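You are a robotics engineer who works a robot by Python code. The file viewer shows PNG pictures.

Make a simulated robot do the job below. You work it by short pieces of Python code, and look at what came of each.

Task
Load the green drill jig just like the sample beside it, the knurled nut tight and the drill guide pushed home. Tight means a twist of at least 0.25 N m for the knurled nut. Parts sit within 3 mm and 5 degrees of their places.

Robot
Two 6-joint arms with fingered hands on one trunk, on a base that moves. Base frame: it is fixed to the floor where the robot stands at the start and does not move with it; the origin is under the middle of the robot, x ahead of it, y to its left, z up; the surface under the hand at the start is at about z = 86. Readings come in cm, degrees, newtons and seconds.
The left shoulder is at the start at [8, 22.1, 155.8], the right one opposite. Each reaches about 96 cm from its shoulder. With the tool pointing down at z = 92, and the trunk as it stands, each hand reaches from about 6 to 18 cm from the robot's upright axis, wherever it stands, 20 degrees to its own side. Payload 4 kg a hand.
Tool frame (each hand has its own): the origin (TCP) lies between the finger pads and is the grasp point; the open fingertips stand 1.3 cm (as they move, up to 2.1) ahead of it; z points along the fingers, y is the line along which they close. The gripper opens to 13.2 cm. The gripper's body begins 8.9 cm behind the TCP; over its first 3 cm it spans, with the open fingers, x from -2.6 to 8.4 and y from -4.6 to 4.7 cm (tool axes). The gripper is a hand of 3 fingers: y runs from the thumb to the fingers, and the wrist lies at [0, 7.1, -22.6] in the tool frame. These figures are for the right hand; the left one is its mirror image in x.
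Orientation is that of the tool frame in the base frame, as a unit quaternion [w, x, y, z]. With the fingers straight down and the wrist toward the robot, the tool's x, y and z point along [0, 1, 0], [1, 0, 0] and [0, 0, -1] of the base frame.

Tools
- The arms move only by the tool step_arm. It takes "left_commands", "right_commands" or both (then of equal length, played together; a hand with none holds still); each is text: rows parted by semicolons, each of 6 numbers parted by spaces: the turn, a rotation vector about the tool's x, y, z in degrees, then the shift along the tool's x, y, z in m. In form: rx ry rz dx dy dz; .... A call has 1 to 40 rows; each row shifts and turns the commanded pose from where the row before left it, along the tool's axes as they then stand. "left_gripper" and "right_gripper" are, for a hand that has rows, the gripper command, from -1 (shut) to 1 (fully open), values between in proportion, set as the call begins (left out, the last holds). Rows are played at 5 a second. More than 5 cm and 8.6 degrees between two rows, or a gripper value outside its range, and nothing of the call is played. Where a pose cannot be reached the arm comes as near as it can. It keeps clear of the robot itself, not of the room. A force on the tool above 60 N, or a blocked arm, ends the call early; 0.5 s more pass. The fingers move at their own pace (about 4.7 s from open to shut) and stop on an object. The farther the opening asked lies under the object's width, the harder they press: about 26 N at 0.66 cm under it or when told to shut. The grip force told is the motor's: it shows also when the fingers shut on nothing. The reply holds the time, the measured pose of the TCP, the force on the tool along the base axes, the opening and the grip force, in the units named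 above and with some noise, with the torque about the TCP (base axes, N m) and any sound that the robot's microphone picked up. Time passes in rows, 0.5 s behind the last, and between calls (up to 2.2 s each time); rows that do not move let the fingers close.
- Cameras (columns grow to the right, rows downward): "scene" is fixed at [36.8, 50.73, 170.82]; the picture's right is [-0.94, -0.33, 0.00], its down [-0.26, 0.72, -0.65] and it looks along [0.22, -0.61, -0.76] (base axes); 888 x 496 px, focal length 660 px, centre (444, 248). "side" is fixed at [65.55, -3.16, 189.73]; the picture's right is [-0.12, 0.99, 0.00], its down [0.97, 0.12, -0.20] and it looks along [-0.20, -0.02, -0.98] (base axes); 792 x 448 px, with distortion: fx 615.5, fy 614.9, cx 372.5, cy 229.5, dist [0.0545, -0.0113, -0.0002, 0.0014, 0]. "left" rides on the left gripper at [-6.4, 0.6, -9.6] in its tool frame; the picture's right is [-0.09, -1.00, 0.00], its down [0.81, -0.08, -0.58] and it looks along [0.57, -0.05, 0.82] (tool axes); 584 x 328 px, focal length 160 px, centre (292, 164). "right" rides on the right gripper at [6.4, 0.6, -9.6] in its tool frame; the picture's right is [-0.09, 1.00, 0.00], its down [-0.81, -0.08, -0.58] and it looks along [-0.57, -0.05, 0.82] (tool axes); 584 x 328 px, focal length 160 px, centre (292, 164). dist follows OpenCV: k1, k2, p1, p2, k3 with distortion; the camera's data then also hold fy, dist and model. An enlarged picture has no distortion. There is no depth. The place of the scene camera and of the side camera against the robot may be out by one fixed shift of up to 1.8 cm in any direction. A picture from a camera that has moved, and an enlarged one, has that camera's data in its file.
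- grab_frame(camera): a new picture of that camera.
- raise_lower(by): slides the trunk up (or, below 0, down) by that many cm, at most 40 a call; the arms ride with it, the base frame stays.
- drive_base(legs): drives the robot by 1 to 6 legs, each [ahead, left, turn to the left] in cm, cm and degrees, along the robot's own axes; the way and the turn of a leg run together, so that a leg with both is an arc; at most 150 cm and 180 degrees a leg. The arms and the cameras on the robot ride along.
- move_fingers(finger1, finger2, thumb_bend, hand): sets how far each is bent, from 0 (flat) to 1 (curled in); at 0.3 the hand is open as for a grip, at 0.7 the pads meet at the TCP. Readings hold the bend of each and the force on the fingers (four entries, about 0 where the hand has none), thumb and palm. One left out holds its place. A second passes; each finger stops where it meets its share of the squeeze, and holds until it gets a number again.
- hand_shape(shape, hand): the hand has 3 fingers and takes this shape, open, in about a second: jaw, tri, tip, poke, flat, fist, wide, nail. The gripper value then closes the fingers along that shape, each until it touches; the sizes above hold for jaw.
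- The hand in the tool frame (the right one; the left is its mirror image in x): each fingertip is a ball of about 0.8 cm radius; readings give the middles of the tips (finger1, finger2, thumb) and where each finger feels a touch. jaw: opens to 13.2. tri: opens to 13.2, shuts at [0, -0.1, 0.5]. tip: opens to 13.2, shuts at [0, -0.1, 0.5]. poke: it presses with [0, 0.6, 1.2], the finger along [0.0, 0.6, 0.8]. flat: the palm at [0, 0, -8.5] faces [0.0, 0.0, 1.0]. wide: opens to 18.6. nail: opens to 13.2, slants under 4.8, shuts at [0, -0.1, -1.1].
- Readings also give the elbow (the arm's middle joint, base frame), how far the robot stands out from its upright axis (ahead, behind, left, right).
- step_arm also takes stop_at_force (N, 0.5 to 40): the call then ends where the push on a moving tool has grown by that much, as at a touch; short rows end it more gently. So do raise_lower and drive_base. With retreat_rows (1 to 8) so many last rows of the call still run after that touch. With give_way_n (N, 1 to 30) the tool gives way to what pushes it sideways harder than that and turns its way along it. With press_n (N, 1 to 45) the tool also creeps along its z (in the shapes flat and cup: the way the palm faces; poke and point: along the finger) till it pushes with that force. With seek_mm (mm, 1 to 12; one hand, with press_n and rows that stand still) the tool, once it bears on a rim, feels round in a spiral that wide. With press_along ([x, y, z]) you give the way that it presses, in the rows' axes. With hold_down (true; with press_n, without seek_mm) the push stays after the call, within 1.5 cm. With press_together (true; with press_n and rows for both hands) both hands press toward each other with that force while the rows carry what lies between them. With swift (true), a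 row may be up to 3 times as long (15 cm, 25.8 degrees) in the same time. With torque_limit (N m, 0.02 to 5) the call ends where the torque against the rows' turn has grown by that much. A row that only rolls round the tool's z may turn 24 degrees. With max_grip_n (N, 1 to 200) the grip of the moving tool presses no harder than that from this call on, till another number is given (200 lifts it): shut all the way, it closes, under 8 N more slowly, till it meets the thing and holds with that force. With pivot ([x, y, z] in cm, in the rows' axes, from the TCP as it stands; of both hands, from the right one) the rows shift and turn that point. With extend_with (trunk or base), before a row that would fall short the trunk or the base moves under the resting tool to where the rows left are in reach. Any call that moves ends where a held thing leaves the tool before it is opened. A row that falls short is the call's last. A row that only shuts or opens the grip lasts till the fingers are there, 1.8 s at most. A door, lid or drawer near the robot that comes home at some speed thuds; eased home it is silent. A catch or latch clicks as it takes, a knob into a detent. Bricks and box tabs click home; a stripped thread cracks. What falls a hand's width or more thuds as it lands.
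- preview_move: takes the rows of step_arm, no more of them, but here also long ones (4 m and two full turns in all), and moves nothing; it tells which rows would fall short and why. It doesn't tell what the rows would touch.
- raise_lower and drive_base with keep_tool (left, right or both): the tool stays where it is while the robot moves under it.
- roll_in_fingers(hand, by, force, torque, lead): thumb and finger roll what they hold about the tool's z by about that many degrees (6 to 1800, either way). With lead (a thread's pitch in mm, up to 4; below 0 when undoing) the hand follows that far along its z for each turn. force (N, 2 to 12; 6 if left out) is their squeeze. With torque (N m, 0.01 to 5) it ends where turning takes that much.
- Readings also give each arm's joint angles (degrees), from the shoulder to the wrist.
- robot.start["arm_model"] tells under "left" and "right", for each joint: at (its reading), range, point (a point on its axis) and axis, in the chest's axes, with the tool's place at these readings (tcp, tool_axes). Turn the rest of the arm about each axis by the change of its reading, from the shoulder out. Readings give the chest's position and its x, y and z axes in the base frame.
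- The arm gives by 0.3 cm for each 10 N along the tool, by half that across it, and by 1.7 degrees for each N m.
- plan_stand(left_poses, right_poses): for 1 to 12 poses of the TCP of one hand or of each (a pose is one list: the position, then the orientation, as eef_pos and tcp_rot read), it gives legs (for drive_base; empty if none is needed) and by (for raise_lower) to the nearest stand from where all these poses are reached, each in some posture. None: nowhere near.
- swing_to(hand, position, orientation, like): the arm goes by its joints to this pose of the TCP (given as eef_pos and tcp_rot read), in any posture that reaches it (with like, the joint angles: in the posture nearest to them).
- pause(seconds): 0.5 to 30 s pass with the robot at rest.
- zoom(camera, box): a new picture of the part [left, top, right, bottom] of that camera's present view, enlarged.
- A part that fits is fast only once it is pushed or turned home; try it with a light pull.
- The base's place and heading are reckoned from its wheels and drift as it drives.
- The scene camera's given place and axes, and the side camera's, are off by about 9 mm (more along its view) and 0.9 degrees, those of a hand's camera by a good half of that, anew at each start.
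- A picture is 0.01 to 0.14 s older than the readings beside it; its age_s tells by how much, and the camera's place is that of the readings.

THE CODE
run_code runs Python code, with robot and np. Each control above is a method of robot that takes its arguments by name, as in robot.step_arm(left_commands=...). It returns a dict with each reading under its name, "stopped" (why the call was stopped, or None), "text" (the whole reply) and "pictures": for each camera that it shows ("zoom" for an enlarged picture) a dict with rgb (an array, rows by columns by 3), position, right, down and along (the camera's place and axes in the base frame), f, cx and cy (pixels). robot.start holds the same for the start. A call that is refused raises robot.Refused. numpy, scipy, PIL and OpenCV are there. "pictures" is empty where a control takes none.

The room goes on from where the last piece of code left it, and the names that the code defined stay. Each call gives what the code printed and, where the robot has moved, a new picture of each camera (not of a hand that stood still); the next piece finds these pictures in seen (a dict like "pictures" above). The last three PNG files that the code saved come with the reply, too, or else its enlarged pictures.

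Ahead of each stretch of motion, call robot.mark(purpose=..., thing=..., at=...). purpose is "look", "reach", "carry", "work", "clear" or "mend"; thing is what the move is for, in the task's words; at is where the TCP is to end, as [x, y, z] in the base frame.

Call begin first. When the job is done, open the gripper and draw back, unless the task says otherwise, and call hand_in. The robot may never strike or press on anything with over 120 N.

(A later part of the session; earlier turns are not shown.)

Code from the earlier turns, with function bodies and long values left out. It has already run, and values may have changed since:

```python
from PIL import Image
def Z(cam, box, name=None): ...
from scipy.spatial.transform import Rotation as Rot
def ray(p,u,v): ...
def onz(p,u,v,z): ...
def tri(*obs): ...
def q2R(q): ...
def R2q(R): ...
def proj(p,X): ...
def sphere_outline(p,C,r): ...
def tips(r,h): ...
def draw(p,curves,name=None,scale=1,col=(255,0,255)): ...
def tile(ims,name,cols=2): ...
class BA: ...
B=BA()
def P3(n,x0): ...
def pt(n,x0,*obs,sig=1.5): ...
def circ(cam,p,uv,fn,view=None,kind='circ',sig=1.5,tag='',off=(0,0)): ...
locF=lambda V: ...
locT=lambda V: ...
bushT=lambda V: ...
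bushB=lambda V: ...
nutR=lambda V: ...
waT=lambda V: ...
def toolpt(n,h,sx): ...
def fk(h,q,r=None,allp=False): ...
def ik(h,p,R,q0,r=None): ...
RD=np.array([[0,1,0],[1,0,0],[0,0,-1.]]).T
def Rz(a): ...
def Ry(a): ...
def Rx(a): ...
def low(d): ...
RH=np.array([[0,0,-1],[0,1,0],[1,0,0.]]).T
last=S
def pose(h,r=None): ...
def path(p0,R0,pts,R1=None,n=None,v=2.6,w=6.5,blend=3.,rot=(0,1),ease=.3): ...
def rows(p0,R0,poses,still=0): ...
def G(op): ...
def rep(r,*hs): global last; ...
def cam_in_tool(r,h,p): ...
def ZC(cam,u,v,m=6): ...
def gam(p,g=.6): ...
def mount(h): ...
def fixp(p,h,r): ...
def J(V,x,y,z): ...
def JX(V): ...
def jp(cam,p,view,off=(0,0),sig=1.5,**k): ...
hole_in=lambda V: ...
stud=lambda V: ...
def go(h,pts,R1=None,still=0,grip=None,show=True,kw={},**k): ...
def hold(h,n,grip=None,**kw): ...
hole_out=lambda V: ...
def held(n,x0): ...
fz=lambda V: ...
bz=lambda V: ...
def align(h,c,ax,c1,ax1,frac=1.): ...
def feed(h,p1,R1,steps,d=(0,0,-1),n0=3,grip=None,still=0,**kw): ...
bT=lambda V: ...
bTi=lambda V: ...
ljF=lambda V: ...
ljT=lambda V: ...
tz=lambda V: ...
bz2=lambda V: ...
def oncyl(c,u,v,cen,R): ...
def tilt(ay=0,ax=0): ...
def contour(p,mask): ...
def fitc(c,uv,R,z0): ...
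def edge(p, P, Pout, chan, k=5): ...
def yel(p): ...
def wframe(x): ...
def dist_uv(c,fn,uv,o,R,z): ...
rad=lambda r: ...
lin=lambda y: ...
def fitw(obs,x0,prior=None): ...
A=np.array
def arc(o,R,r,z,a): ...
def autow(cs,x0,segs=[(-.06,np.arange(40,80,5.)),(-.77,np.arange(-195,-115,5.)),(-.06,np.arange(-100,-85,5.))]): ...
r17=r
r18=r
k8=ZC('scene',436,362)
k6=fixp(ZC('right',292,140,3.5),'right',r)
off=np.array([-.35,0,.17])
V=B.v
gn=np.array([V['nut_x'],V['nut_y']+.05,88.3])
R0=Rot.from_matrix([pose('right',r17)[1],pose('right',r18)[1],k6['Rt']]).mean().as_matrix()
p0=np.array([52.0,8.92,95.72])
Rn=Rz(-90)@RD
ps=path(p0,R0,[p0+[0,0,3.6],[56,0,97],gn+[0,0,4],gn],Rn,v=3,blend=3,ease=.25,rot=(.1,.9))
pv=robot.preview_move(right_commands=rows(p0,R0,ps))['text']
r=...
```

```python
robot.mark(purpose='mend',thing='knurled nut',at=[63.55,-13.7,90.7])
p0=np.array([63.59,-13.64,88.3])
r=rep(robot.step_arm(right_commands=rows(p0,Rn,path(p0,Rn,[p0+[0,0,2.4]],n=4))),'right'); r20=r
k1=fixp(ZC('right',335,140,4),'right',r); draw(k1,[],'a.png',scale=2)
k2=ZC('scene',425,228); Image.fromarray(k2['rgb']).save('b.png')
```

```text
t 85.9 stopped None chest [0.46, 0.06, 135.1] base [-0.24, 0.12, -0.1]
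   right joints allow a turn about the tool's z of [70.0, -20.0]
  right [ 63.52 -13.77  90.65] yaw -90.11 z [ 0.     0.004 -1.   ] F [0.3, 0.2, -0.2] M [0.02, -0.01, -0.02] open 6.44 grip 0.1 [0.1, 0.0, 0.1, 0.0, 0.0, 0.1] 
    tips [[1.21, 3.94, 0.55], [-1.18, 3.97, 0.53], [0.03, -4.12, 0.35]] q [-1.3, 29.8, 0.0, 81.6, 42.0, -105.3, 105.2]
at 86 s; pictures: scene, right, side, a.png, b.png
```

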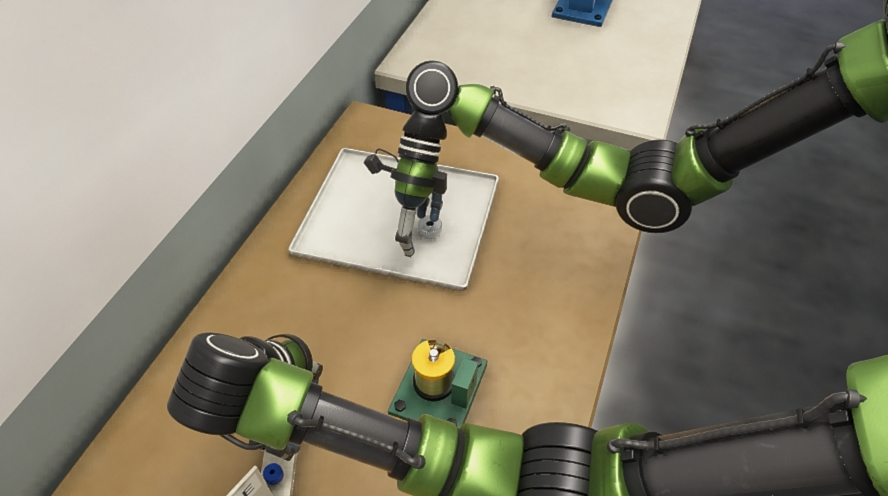

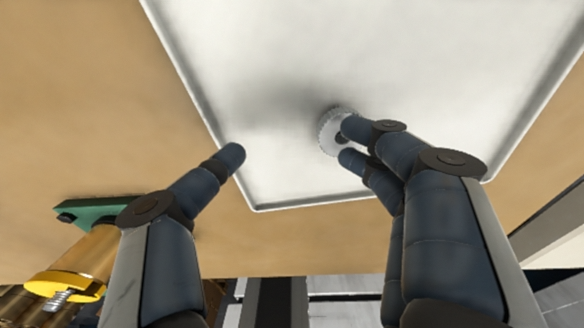

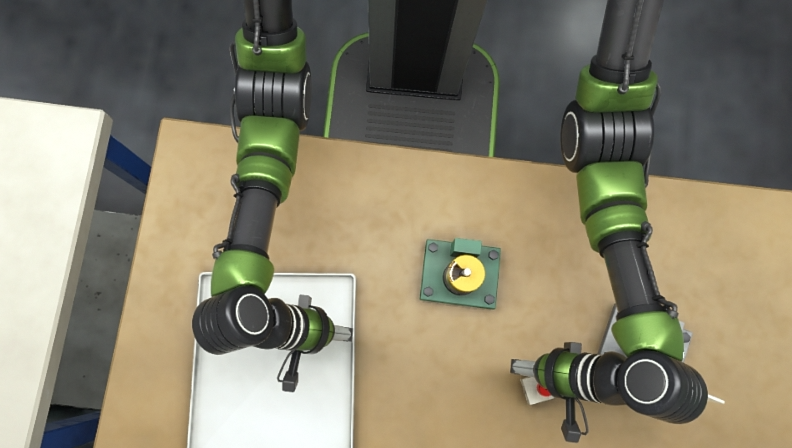

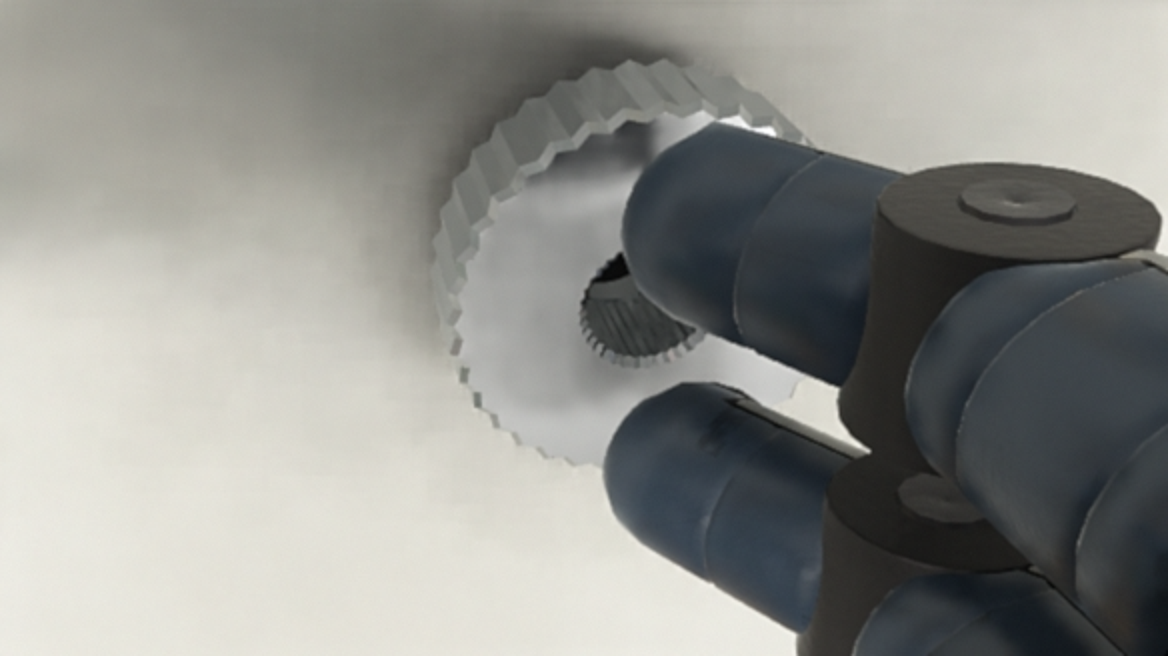

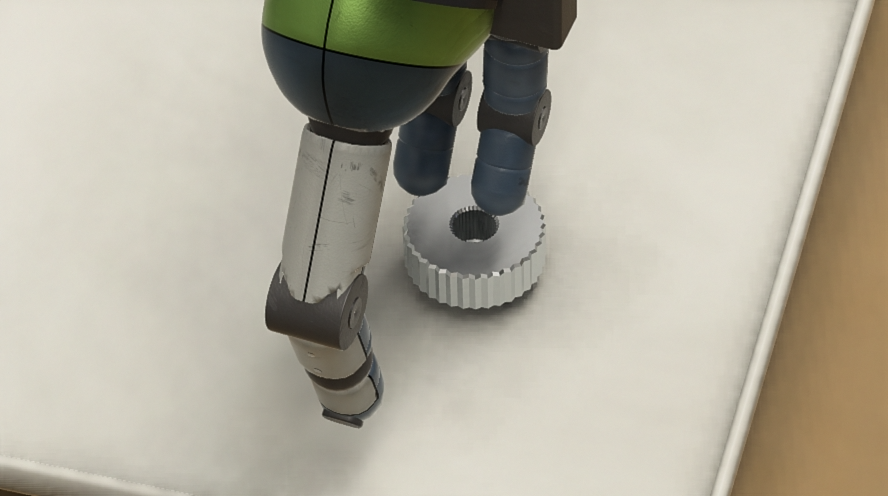

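```python
a=onz(B.corr(k2,'scene'),474.5,224,88.45); b=onz(B.corr(k1,'right'),647/2,308/2,88.45); print(a,b)
nc=(a*2+b)/3; gn=np.array([nc[0],nc[1]+.05,88.3])
p0,R0=pose('right'); R0=k1['Rt']
ps=path(p0,R0,[[gn[0],gn[1],p0[2]],gn],Rn,n=9,blend=1.3)
def clear_cyl(ps,tp,c,R,z1):
    m=9
    for (pa,Ra),(pb,Rb) in zip(ps[:-1],ps[1:]):
        for t in np.linspace(0,1,5):
            for q in tp:
                X=pa*(1-t)+pb*t+Rb@q; m=min(m,np.hypot(max(np.linalg.norm(X[:2]-c[:2])-R,0),max(X[2]-z1,0))-.9)
    return m
cc=clear_cyl(ps,np.array(last['right_fingertips']),nc,2,88.45); print(cc)
if cc>.5:
    r=rep(robot.step_arm(right_commands=rows(p0,R0,ps)),'right'); r21=r
    k1=fixp(ZC('right',292,145,3.2),'right',r); draw(k1,[],'a.png',scale=2)
```

```text
[ 63.03  -17.725  88.45 ] [ 63.071 -17.753  88.45 ]
0.739109843546521
t 88.6 stopped None chest [0.48, 0.04, 135.11] base [-0.24, 0.12, -0.1]
   right joints allow a turn about the tool's z of [70.0, -10.0]
  right [ 62.92 -17.57  88.21] yaw -90.11 z [-0.002  0.004 -1.   ] F [-0.7, -0.2, 0.9] M [0.02, 0.03, 0.02] open 6.39 grip 0.1 [0.1, 0.0, 0.1, 0.0, 0.0, 0.0] 
    tips [[1.21, 3.98, 0.45], [-1.18, 3.97, 0.53], [0.03, -4.12, 0.35]] q [2.8, 28.3, 0.0, 80.1, 42.0, -105.5, 100.1]
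at 89 s; pictures: scene, right, side, a.png
```

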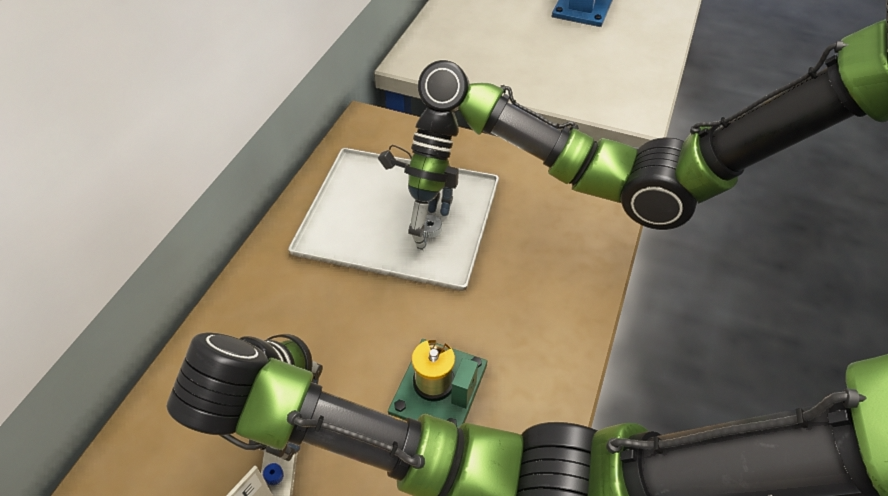

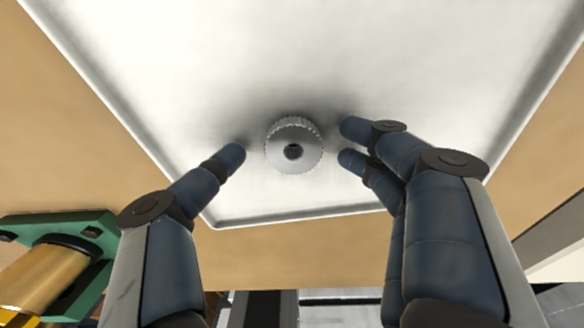

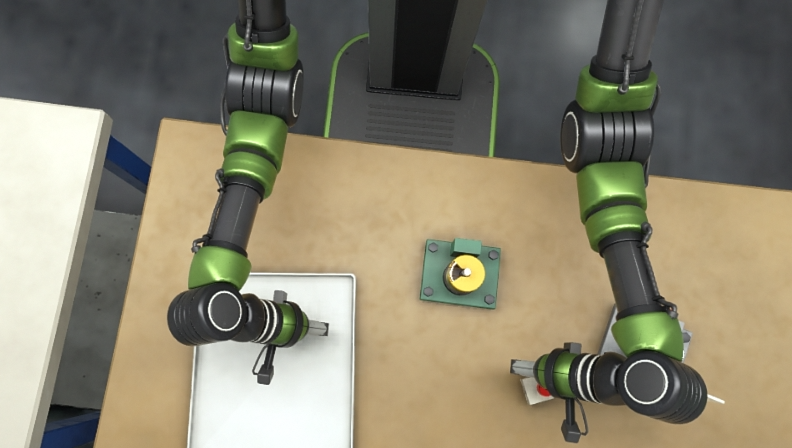

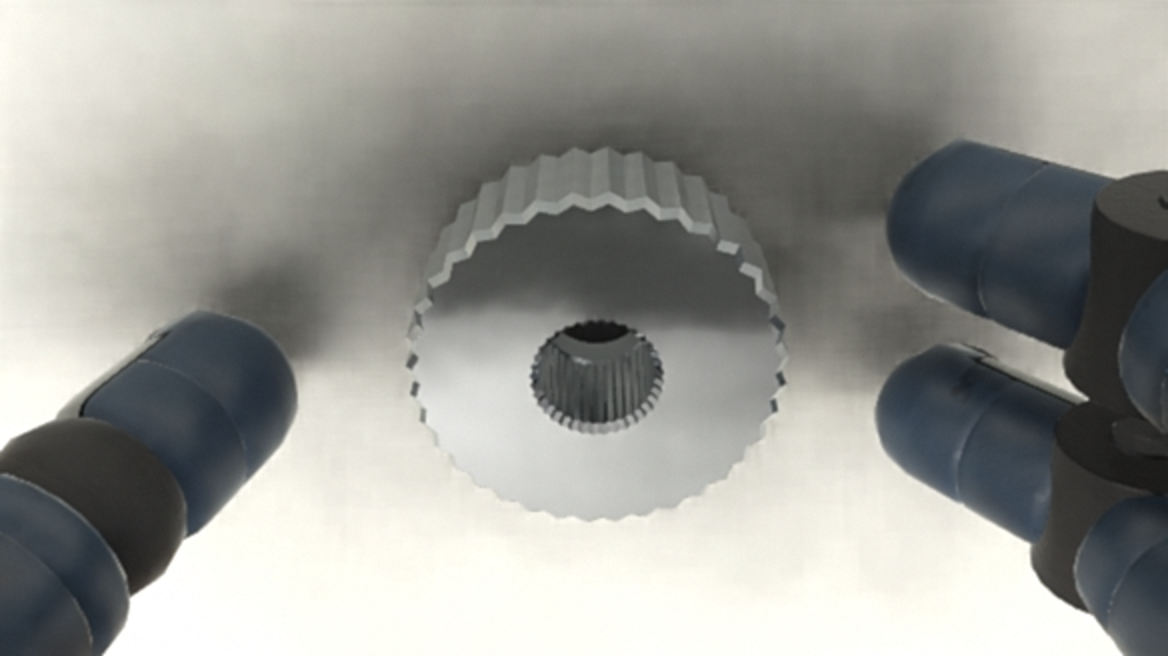

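```python
robot.mark(purpose='reach',thing='knurled nut',at=list(map(float,gn)))
p0,R0=pose('right')
r=rep(robot.step_arm(right_commands=rows(p0,R0,[(p0+[.1,-.08,0],R0)],still=5),right_gripper=-1,max_grip_n=14),'right')
if r['right_finger_force']>8 and min(r['right_finger forces'][:2])>2:
    robot.mark(purpose='carry',thing='knurled nut',at=[52.3,9.46,97.4])
    r=rep(robot.raise_lower(by=11,keep_tool='left'),'right','left'); r22=r
    k1=fixp(ZC('right',292,145,3.2),'right',r)
    if r['stopped'] is None and r['right_finger_force']>8:
        p0,R0=pose('right'); R0=k1['Rt']; R50=Rz(-52)@RD
        ps=path(p0,R0,[[52.28,9.5,98.15]],R50,v=2.6,rot=(.3,1))
        pv=robot.preview_move(right_commands=rows(p0,R0,ps))['text']; print(pv,len(ps))
        if pv.startswith('every row'):
            r=rep(robot.step_arm(right_commands=rows(p0,R0,ps)),'right'); r23=r
            k6=fixp(ZC('right',292,145,3.2),'right',r); k7=fixp(ZC('right',292,95,3.2),'right',r); tile([draw(k6,[],scale=2),draw(k7,[],scale=2)],'a.png',1)
            k8=ZC('scene',436,355); Image.fromarray(k8['rgb']).save('b.png')
```

```text
t 90.4 stopped None chest [0.5, 0.05, 135.11] base [-0.24, 0.12, -0.1]
   left_mean force [0.05, -0.05, -0.06]
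   right_mean force [0.22, 0.14, 0.05]
   right_touch [[0.82, 1.89, 0.5], [-0.87, 1.93, 0.5], [0.15, -1.86, 0.27]]
   right joints allow a turn about the tool's z of [70.0, -10.0]
  right [ 63.15 -17.61  88.31] yaw -90.11 z [-0.002  0.004 -1.   ] F [0.6, -0.1, 0.5] M [0.0, 0.0, -0.04] open 3.31 grip 13.8 [5.6, 6.0, 0.1, 0.0, 11.7, 0.0] 
    tips [[1.18, 2.42, 0.51], [-1.19, 2.37, 0.47], [-0.07, -2.39, 0.3]] q [2.8, 28.5, 0.0, 79.7, 42.0, -105.5, 100.0]
t 92.6 stopped None chest [0.58, -0.01, 146.04] base [-0.24, 0.12, -0.1]
   right_touch [[0.85, 1.93, 0.49], [-0.91, 1.94, 0.46], [0.06, -1.79, 0.35]]
  right [ 63.07 -17.55  99.17] yaw -90.11 z [-0.002  0.004 -1.   ] F [0.0, -0.5, -2.0] M [0.01, -0.02, -0.01] open 3.27 grip 14.3 [6.5, 6.4, 0.0, 0.0, 12.9, 0.0] 
    tips [[1.16, 2.25, 0.39], [-1.19, 2.37, 0.47], [-0.07, -2.39, 0.3]] q [2.8, 28.4, 0.0, 79.8, 42.0, -105.4, 100.0]
  left [65.87 22.97 92.08] yaw 87.82 z [ 0.004 -0.    -1.   ] F [0.0, 0.4, -0.8] M [-0.02, 0.03, 0.01] open 3.98 grip 0.1 [0.0, 0.0, 0.0, 0.0, 0.0, 0.0] 
    tips [[-1.11, 2.88, 0.62], [1.2, 2.76, 0.52], [0.02, -2.89, 0.45]] q [7.8, 33.4, 0.0, 59.6, 39.9, -98.3, 84.0]
every row is in reach
right fingertips at the last pose, as now bent (base frame): [[54.6, 8.4, 97.7], [52.8, 6.8, 97.7], [50.8, 11.3, 97.8]] 17
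t 96.9 stopped None chest [0.4, 0.16, 146.06] base [-0.24, 0.12, -0.1]
   right_touch [[0.73, 1.84, 0.47], [-0.89, 1.95, 0.48], [0.09, -1.8, 0.34]]
   right joints allow a turn about the tool's z of [80.0, -10.0]
  right [52.39  9.54 98.23] yaw -51.72 z [-0.002 -0.005 -1.   ] F [-0.3, 0.1, -0.9] M [0.02, 0.01, 0.0] open 3.3 grip 14.3 [6.2, 7.1, 0.1, 0.0, 13.2, 0.1] 
    tips [[1.16, 2.25, 0.39], [-1.19, 2.37, 0.47], [-0.07, -2.39, 0.3]] q [-28.3, 28.2, 0.0, 78.4, 41.8, -109.1, 93.4]
at 97 s; pictures: scene, right, side, a.png, b.png
```

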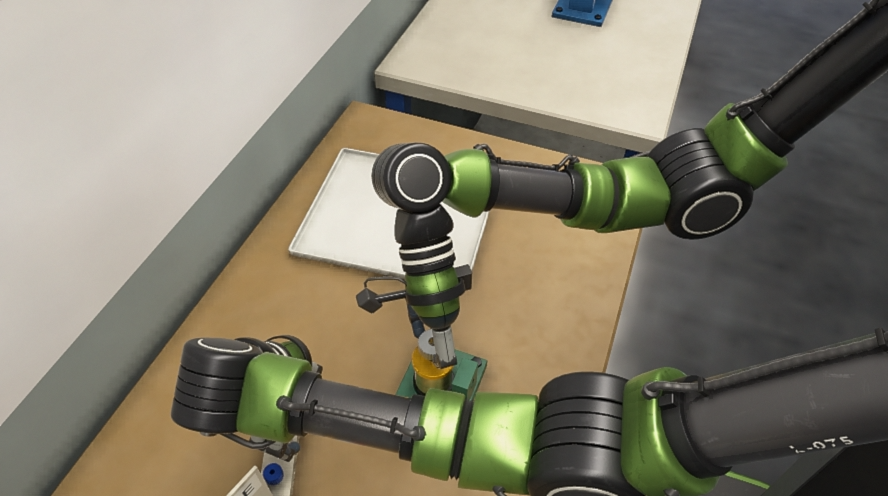

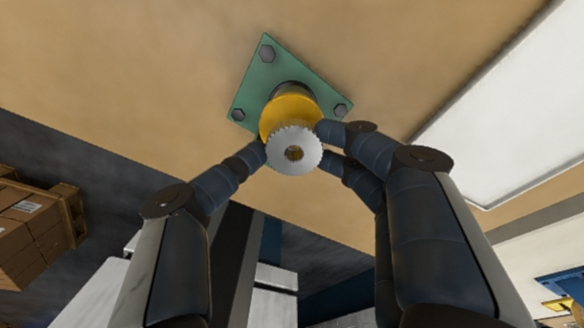

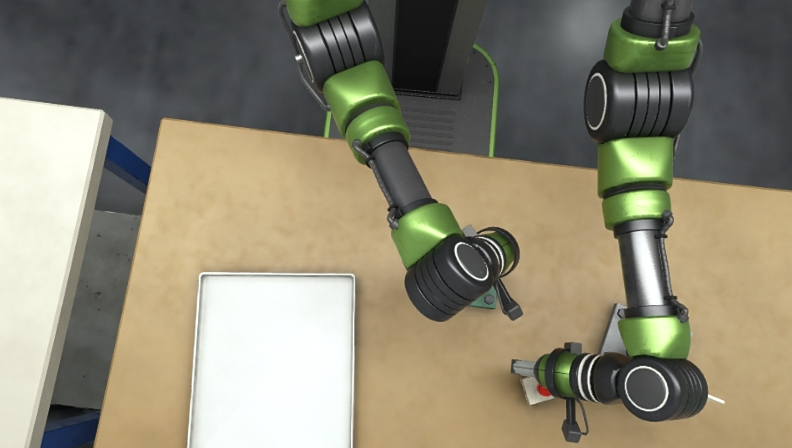

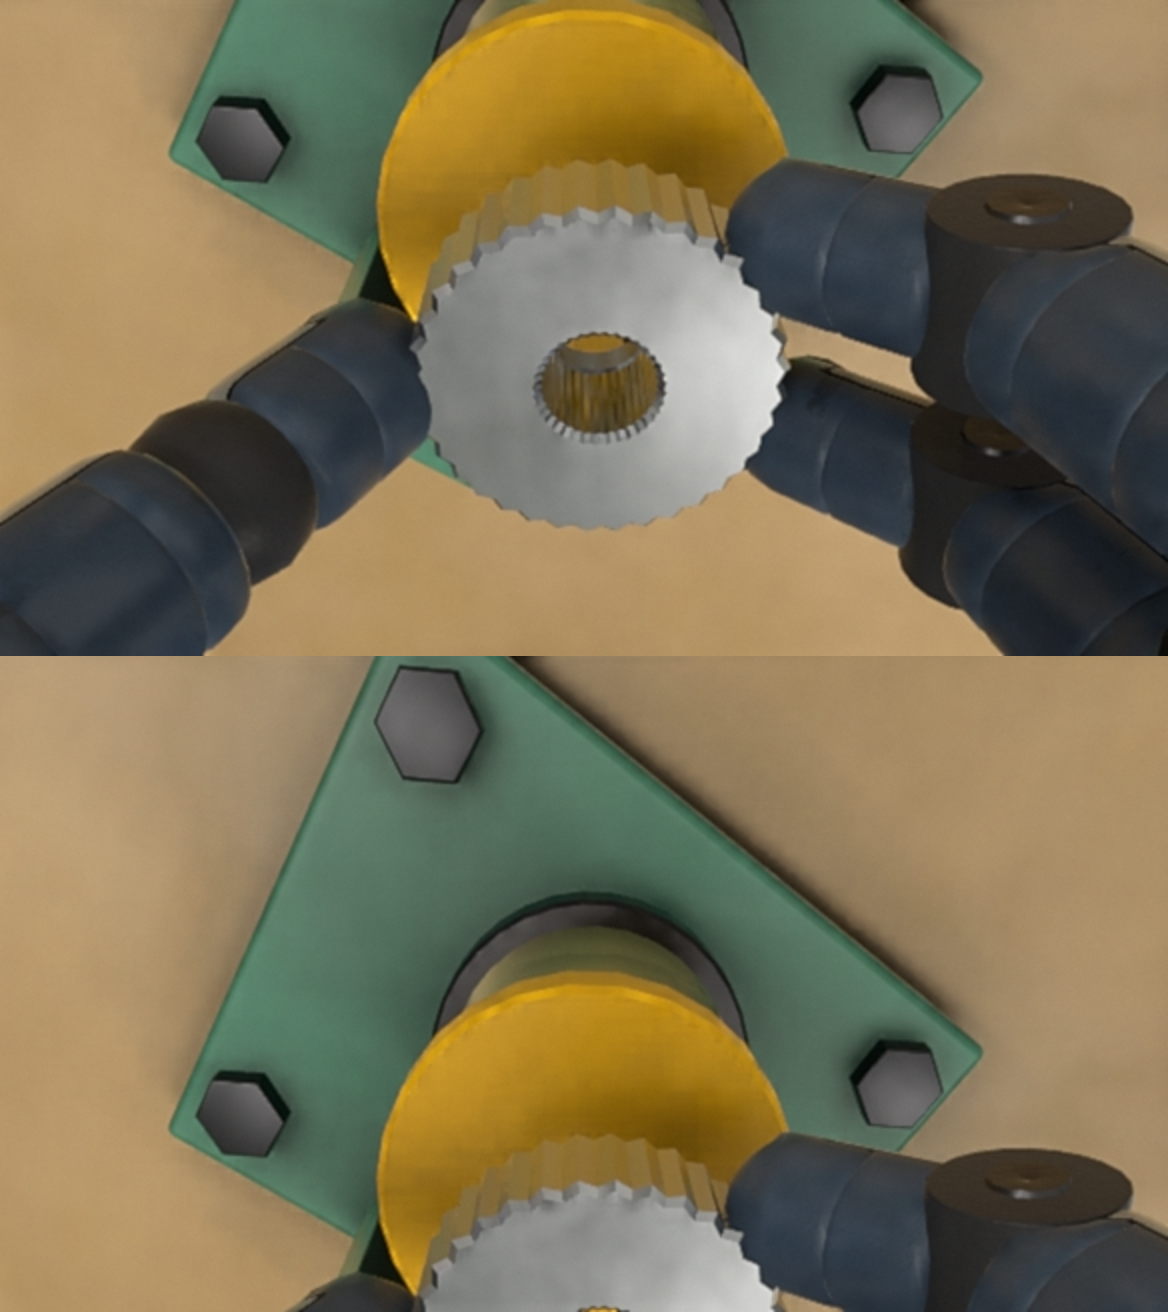

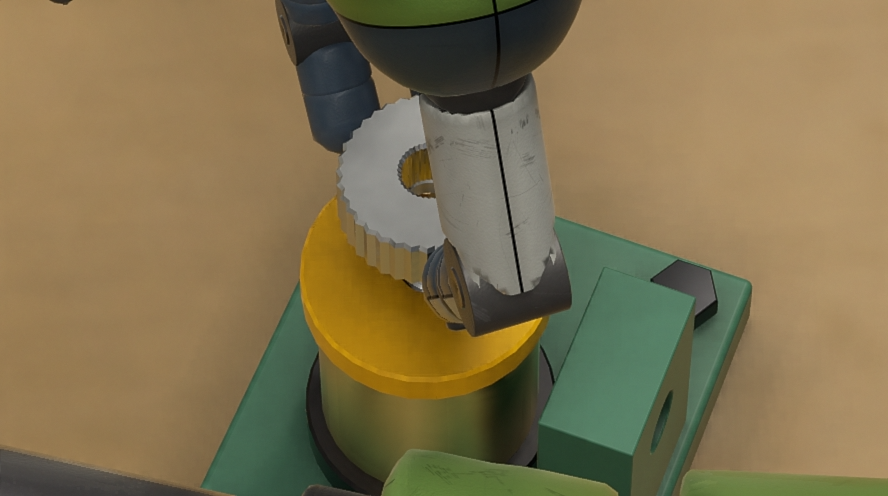

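```python
jp('right',k7,'vR23',sig=1,b2=(427.5/2,(724.5-656)/2),b1=(239.5/2,(1119.5-656)/2),b3=(900/2,(1089-656)/2))
pt('hn',(52.4,9.5,98.4),('right',k6,600/2,387.5/2,'vR23'),('scene',k8,424.5,171),sig=1.2)
hnR=lambda V:[V['hn_x'],V['hn_y'],V['hn_z']-.1,V['nut_R']]
circ('scene',k8,[(336,178),(425,253)],hnR,tag='hnR'); circ('right',k6,A([(412,345),(790,367),(600,530),(600,205)])/2,hnR,'vR23',tag='hnR')
B.solve(); B.show('vR23','j_','hn'); V=B.v
hn=np.array([V['hn_x'],V['hn_y'],V['hn_z']]); cc=B.corr(k6,'right',view='vR23'); c0=B.corr(k6,'right')
print('in tool',k6['Rt'].T@(hn-k6['tcp']-(cc['position']-c0['position'])), k6['Rt'][:,2], k1['Rt'][:,2])
```

```text
cost 183.6
  big circ right locF [ 0.46  0.86 -0.84  0.01 -4.02  1.52]
  big circ right waT [-0.9  -0.16 -1.43  1.9   3.07  2.7 ]
vR23_t0=-0.01±0.02  vR23_r0=-0.04±0.07  vR23_t1=-0.00±0.02  vR23_r1=-0.01±0.07  vR23_t2=0.05±0.03  vR23_r2=-0.00±0.07
j_x=52.31±0.03  j_y=9.46±0.02  j_a=-1.48±0.08  j_z=87.80±0.09  j_top=95.83±0.09  j_pi=3.34±0.01  j_po=5.50±0.02  j_pw=2.08±0.01  j_pz=93.33±0.09  j_hz=91.26±0.09  j_hr=0.73±0.02  j_r=0.55±0.02  j_bx1=3.00±0.02  j_bx2=-4.41±0.03  j_by=5.00±0.01  j_bz=88.31±0.09  j_th=94.00±4.99  j_hR=0.76±0.05
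hn_x=52.38±0.03  hn_y=9.40±0.03  hn_z=98.43±0.10
in tool [-0.061  0.116 -0.244] [-0.002 -0.004 -1.   ] [-0.002  0.004 -1.   ]
at 97 s; pictures: none, as the robot has not moved
```

```python
p0,R0=pose('right')
r=feed('right',p0+[-.07,.05,-.45],Rz(-50)@RD,[.12]*11,n0=2,stop_at_force=4); r24=r
k6=fixp(ZC('right',292,145,3.2),'right',r); draw(k6,[],'a.png',scale=2)
k8=ZC('scene',436,355); Image.fromarray(k8['rgb']).save('b.png')
```

```text
t 99.2 stopped stopped in row 9 (right hand): the force on the tool changed by as much as was asked; the commanded pose now lies on the row's line, as far along as the tool got chest [0.51, 0.22, 146.06] base [-0.24, 0.12, -0.1]
   right_touch [[0.84, 1.86, 0.54], [-0.84, 1.84, 0.52], [0.03, -1.94, 0.4]]
   right joints allow a turn about the tool's z of [80.0, -10.0]
   stopped in row 9 (right hand) the force on the tool changed by as much as was asked; the commanded pose now lies on the row's line, as far along as the tool got
  right [52.29  9.43 97.  ] yaw -50.12 z [ 0.003 -0.003 -1.   ] F [-0.2, 2.0, -2.6] M [0.0, 0.0, -0.02] open 3.36 grip 14.2 [6.5, 6.6, 0.0, 0.1, 13.4, 0.0] 
    tips [[1.16, 2.25, 0.39], [-1.22, 2.33, 0.45], [-0.02, -2.51, 0.22]] q [-28.4, 27.9, 0.0, 76.9, 41.4, -108.5, 90.9]
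at 99 s; pictures: scene, right, side, a.png, b.png
```

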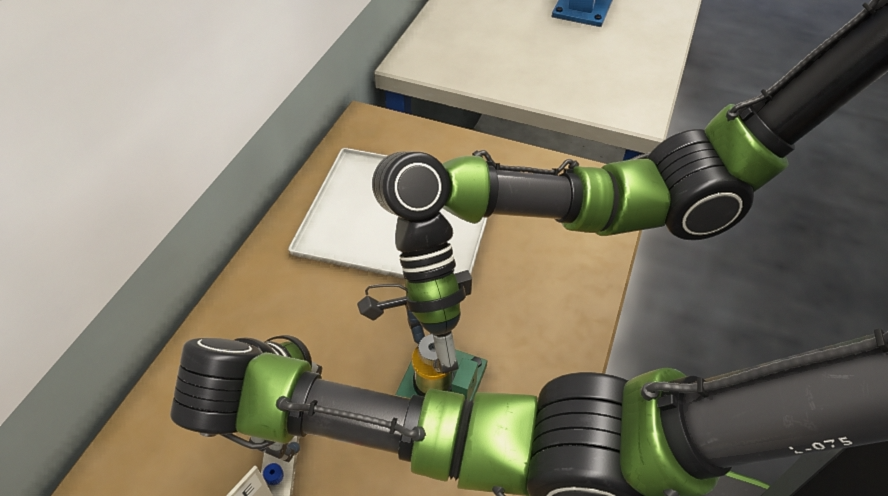

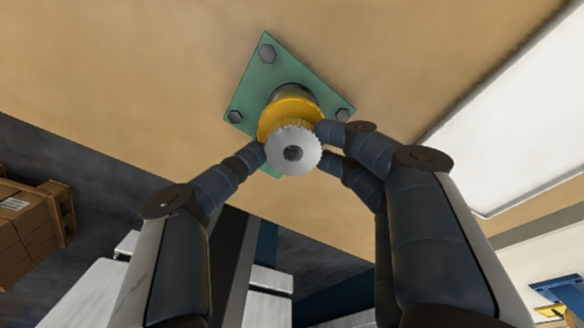

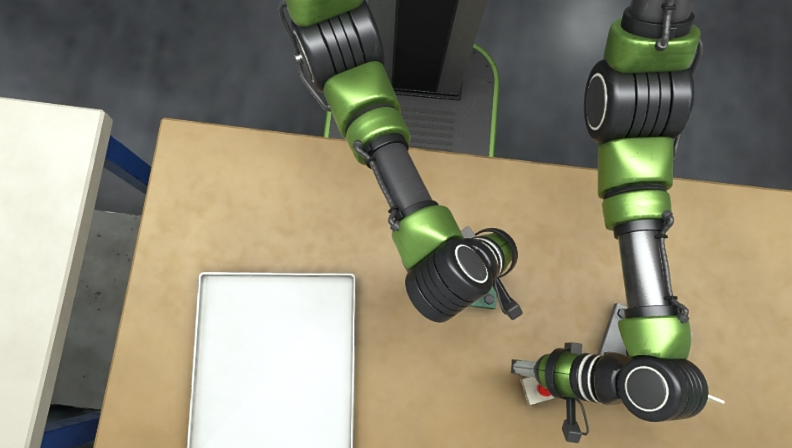

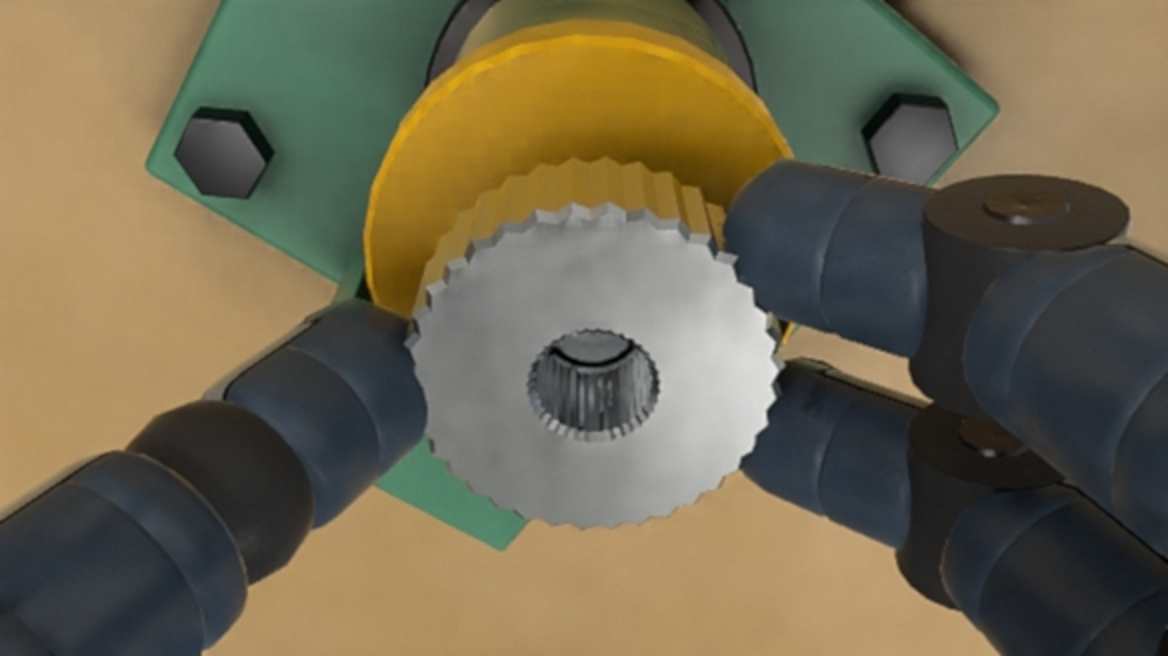

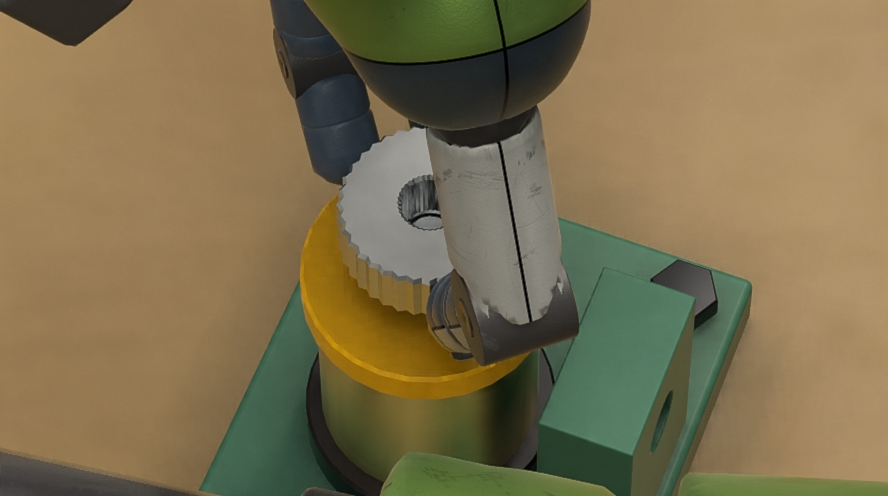

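```python
def nutz(p,u,v):
    o,d=ray(B.corr(p,'scene'),u,v); jc=np.array([B.v['j_x'],B.v['j_y']]); t=(jc-o[:2])@d[:2]/(d[:2]@d[:2]); return o+t*d
print(nutz(k8,425.5,203))
robot.mark(purpose='work',thing='knurled nut',at=[52.3,9.46,96.2])
r=robot.roll_in_fingers(hand='right',by=360,lead=1.75,force=8,torque=0.4); print(r['text']); last=r; r25=r
k6=fixp(ZC('right',292,145,3.2),'right',r); draw(k6,[],'a.png',scale=2)
k9=ZC('scene',436,355); Image.fromarray(k9['rgb']).save('b.png')
```

```text
[52.389  9.495 97.226]
time: 143.7
left_eef_pos: [65.96, 23.01, 92.0]
left_tcp_rot: [0.002, 0.019, 1.0, -0.001]
left_wrist_force: [0.2, -0.3, 1.0]
left_mean force: [0.13, -0.41, 0.07]
left_moment: [0.01, 0.01, 0.0]
left_opening: 3.98
left_finger_force: 0.1
left_shape: jaw
left_bend: [0.58, 0.58, 0.58]
left_finger forces: [0.1, 0.0, 0.1, 0.1, 0.0, 0.0]
left_fingertips: [[-1.11, 2.88, 0.62], [1.2, 2.76, 0.52], [0.02, -2.89, 0.45]]
left_joint angles: [7.7, 33.4, 0.0, 59.7, 39.9, -98.3, 84.1]
left_elbow: [31.59, 25.15, 117.15]
right_eef_pos: [52.38, 9.43, 96.85]
right_tcp_rot: [0.0, 0.996, 0.094, 0.0]
right_wrist_force: [-0.1, 0.2, 0.5]
right_mean force: [-0.05, 0.14, -0.33]
right_moment: [-0.01, -0.02, 0.0]
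right_opening: 4.4
right_finger_force: 0.0
right_shape: tip
right_bend: [0.57, 0.57, 0.56]
right_finger forces: [0.0, 0.0, 0.0, 0.0, 0.0, 0.0]
right_fingertips: [[1.2, 2.95, 0.5], [-1.17, 2.92, 0.48], [-0.04, -3.08, 0.36]]
right_joint angles: [-28.5, 22.4, 0.0, 85.2, 37.7, -92.6, 114.5]
right_elbow: [23.51, -13.42, 113.08]
trunk travel left (down, up): [-71.4, 12.6]
robot x, y, heading: [-0.24, 0.12, -0.1]
stands out: [74.7, 29.0, 35.7, 31.7]
chest position: [0.51, 0.11, 146.07]
chest axes: [[1.0, 0.0, -0.0031], [0.0, 1.0, -0.0008], [0.0031, 0.0008, 1.0]]
fingers rolled: 360.0
strokes: 8
at 144 s; pictures: scene, right, side, a.png, b.png
```

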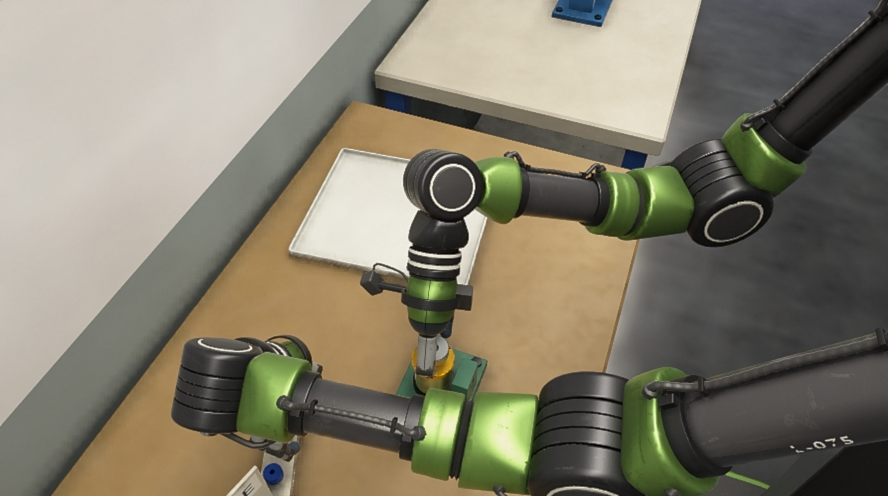

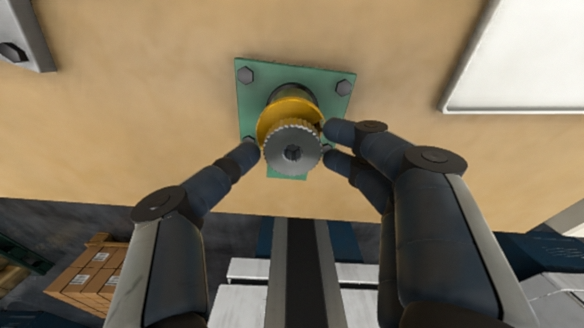

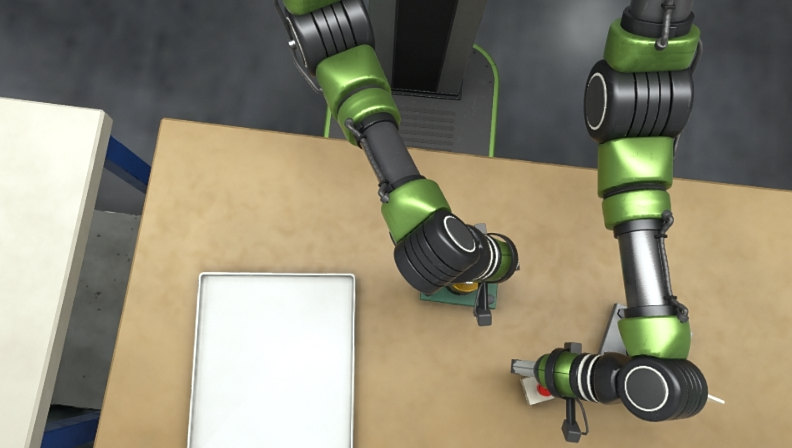

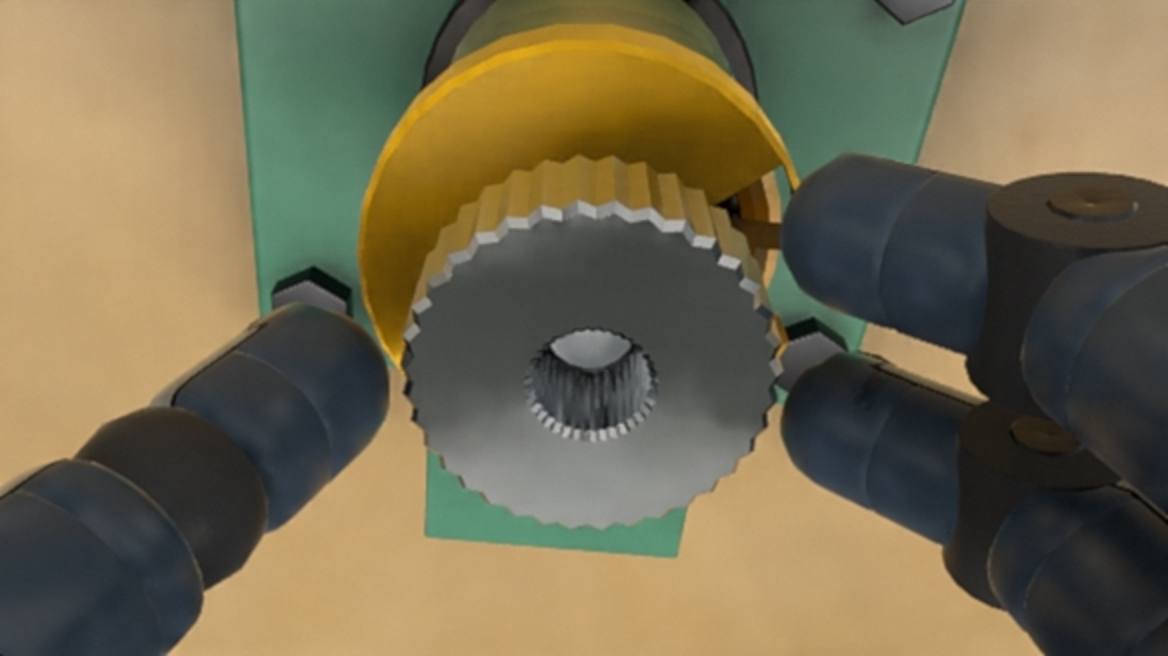

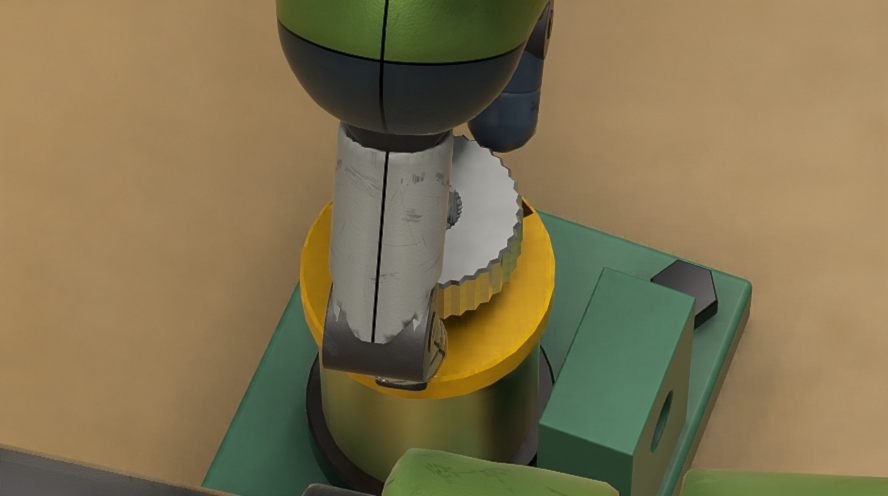

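```python
print(nutz(k9,433,208.5))
r=robot.roll_in_fingers(hand='right',by=1700,lead=1.75,force=10,torque=0.4); rep(r,'right'); r26=r
k6=fixp(ZC('right',292,145,3.2),'right',r); draw(k6,[],'a.png',scale=2)
k9=ZC('scene',436,355); Image.fromarray(k9['rgb']).save('b.png')
```

```text
[52.241  9.437 96.995]
t 205.7 stopped None chest [0.5, 0.11, 146.07] base [-0.24, 0.12, -0.1]
   left_mean force [0.09, -0.19, -0.1]
   right_mean force [0.79, -0.08, -0.15]
   fingers rolled 490.0
   strokes 11
  right [52.38  9.49 96.42] yaw -108.89 z [ 0.007 -0.007 -1.   ] F [-0.6, -0.2, 0.3] M [0.01, -0.01, 0.03] open 4.46 grip 0.1 [0.0, 0.0, 0.1, 0.0, 0.0, 0.0] 
    tips [[1.19, 3.03, 0.52], [-1.1, 2.98, 0.55], [-0.04, -3.08, 0.36]] q [-31.0, 17.4, 0.0, 91.8, 24.6, -77.5, 141.1]
at 206 s; pictures: scene, right, side, a.png, b.png
```

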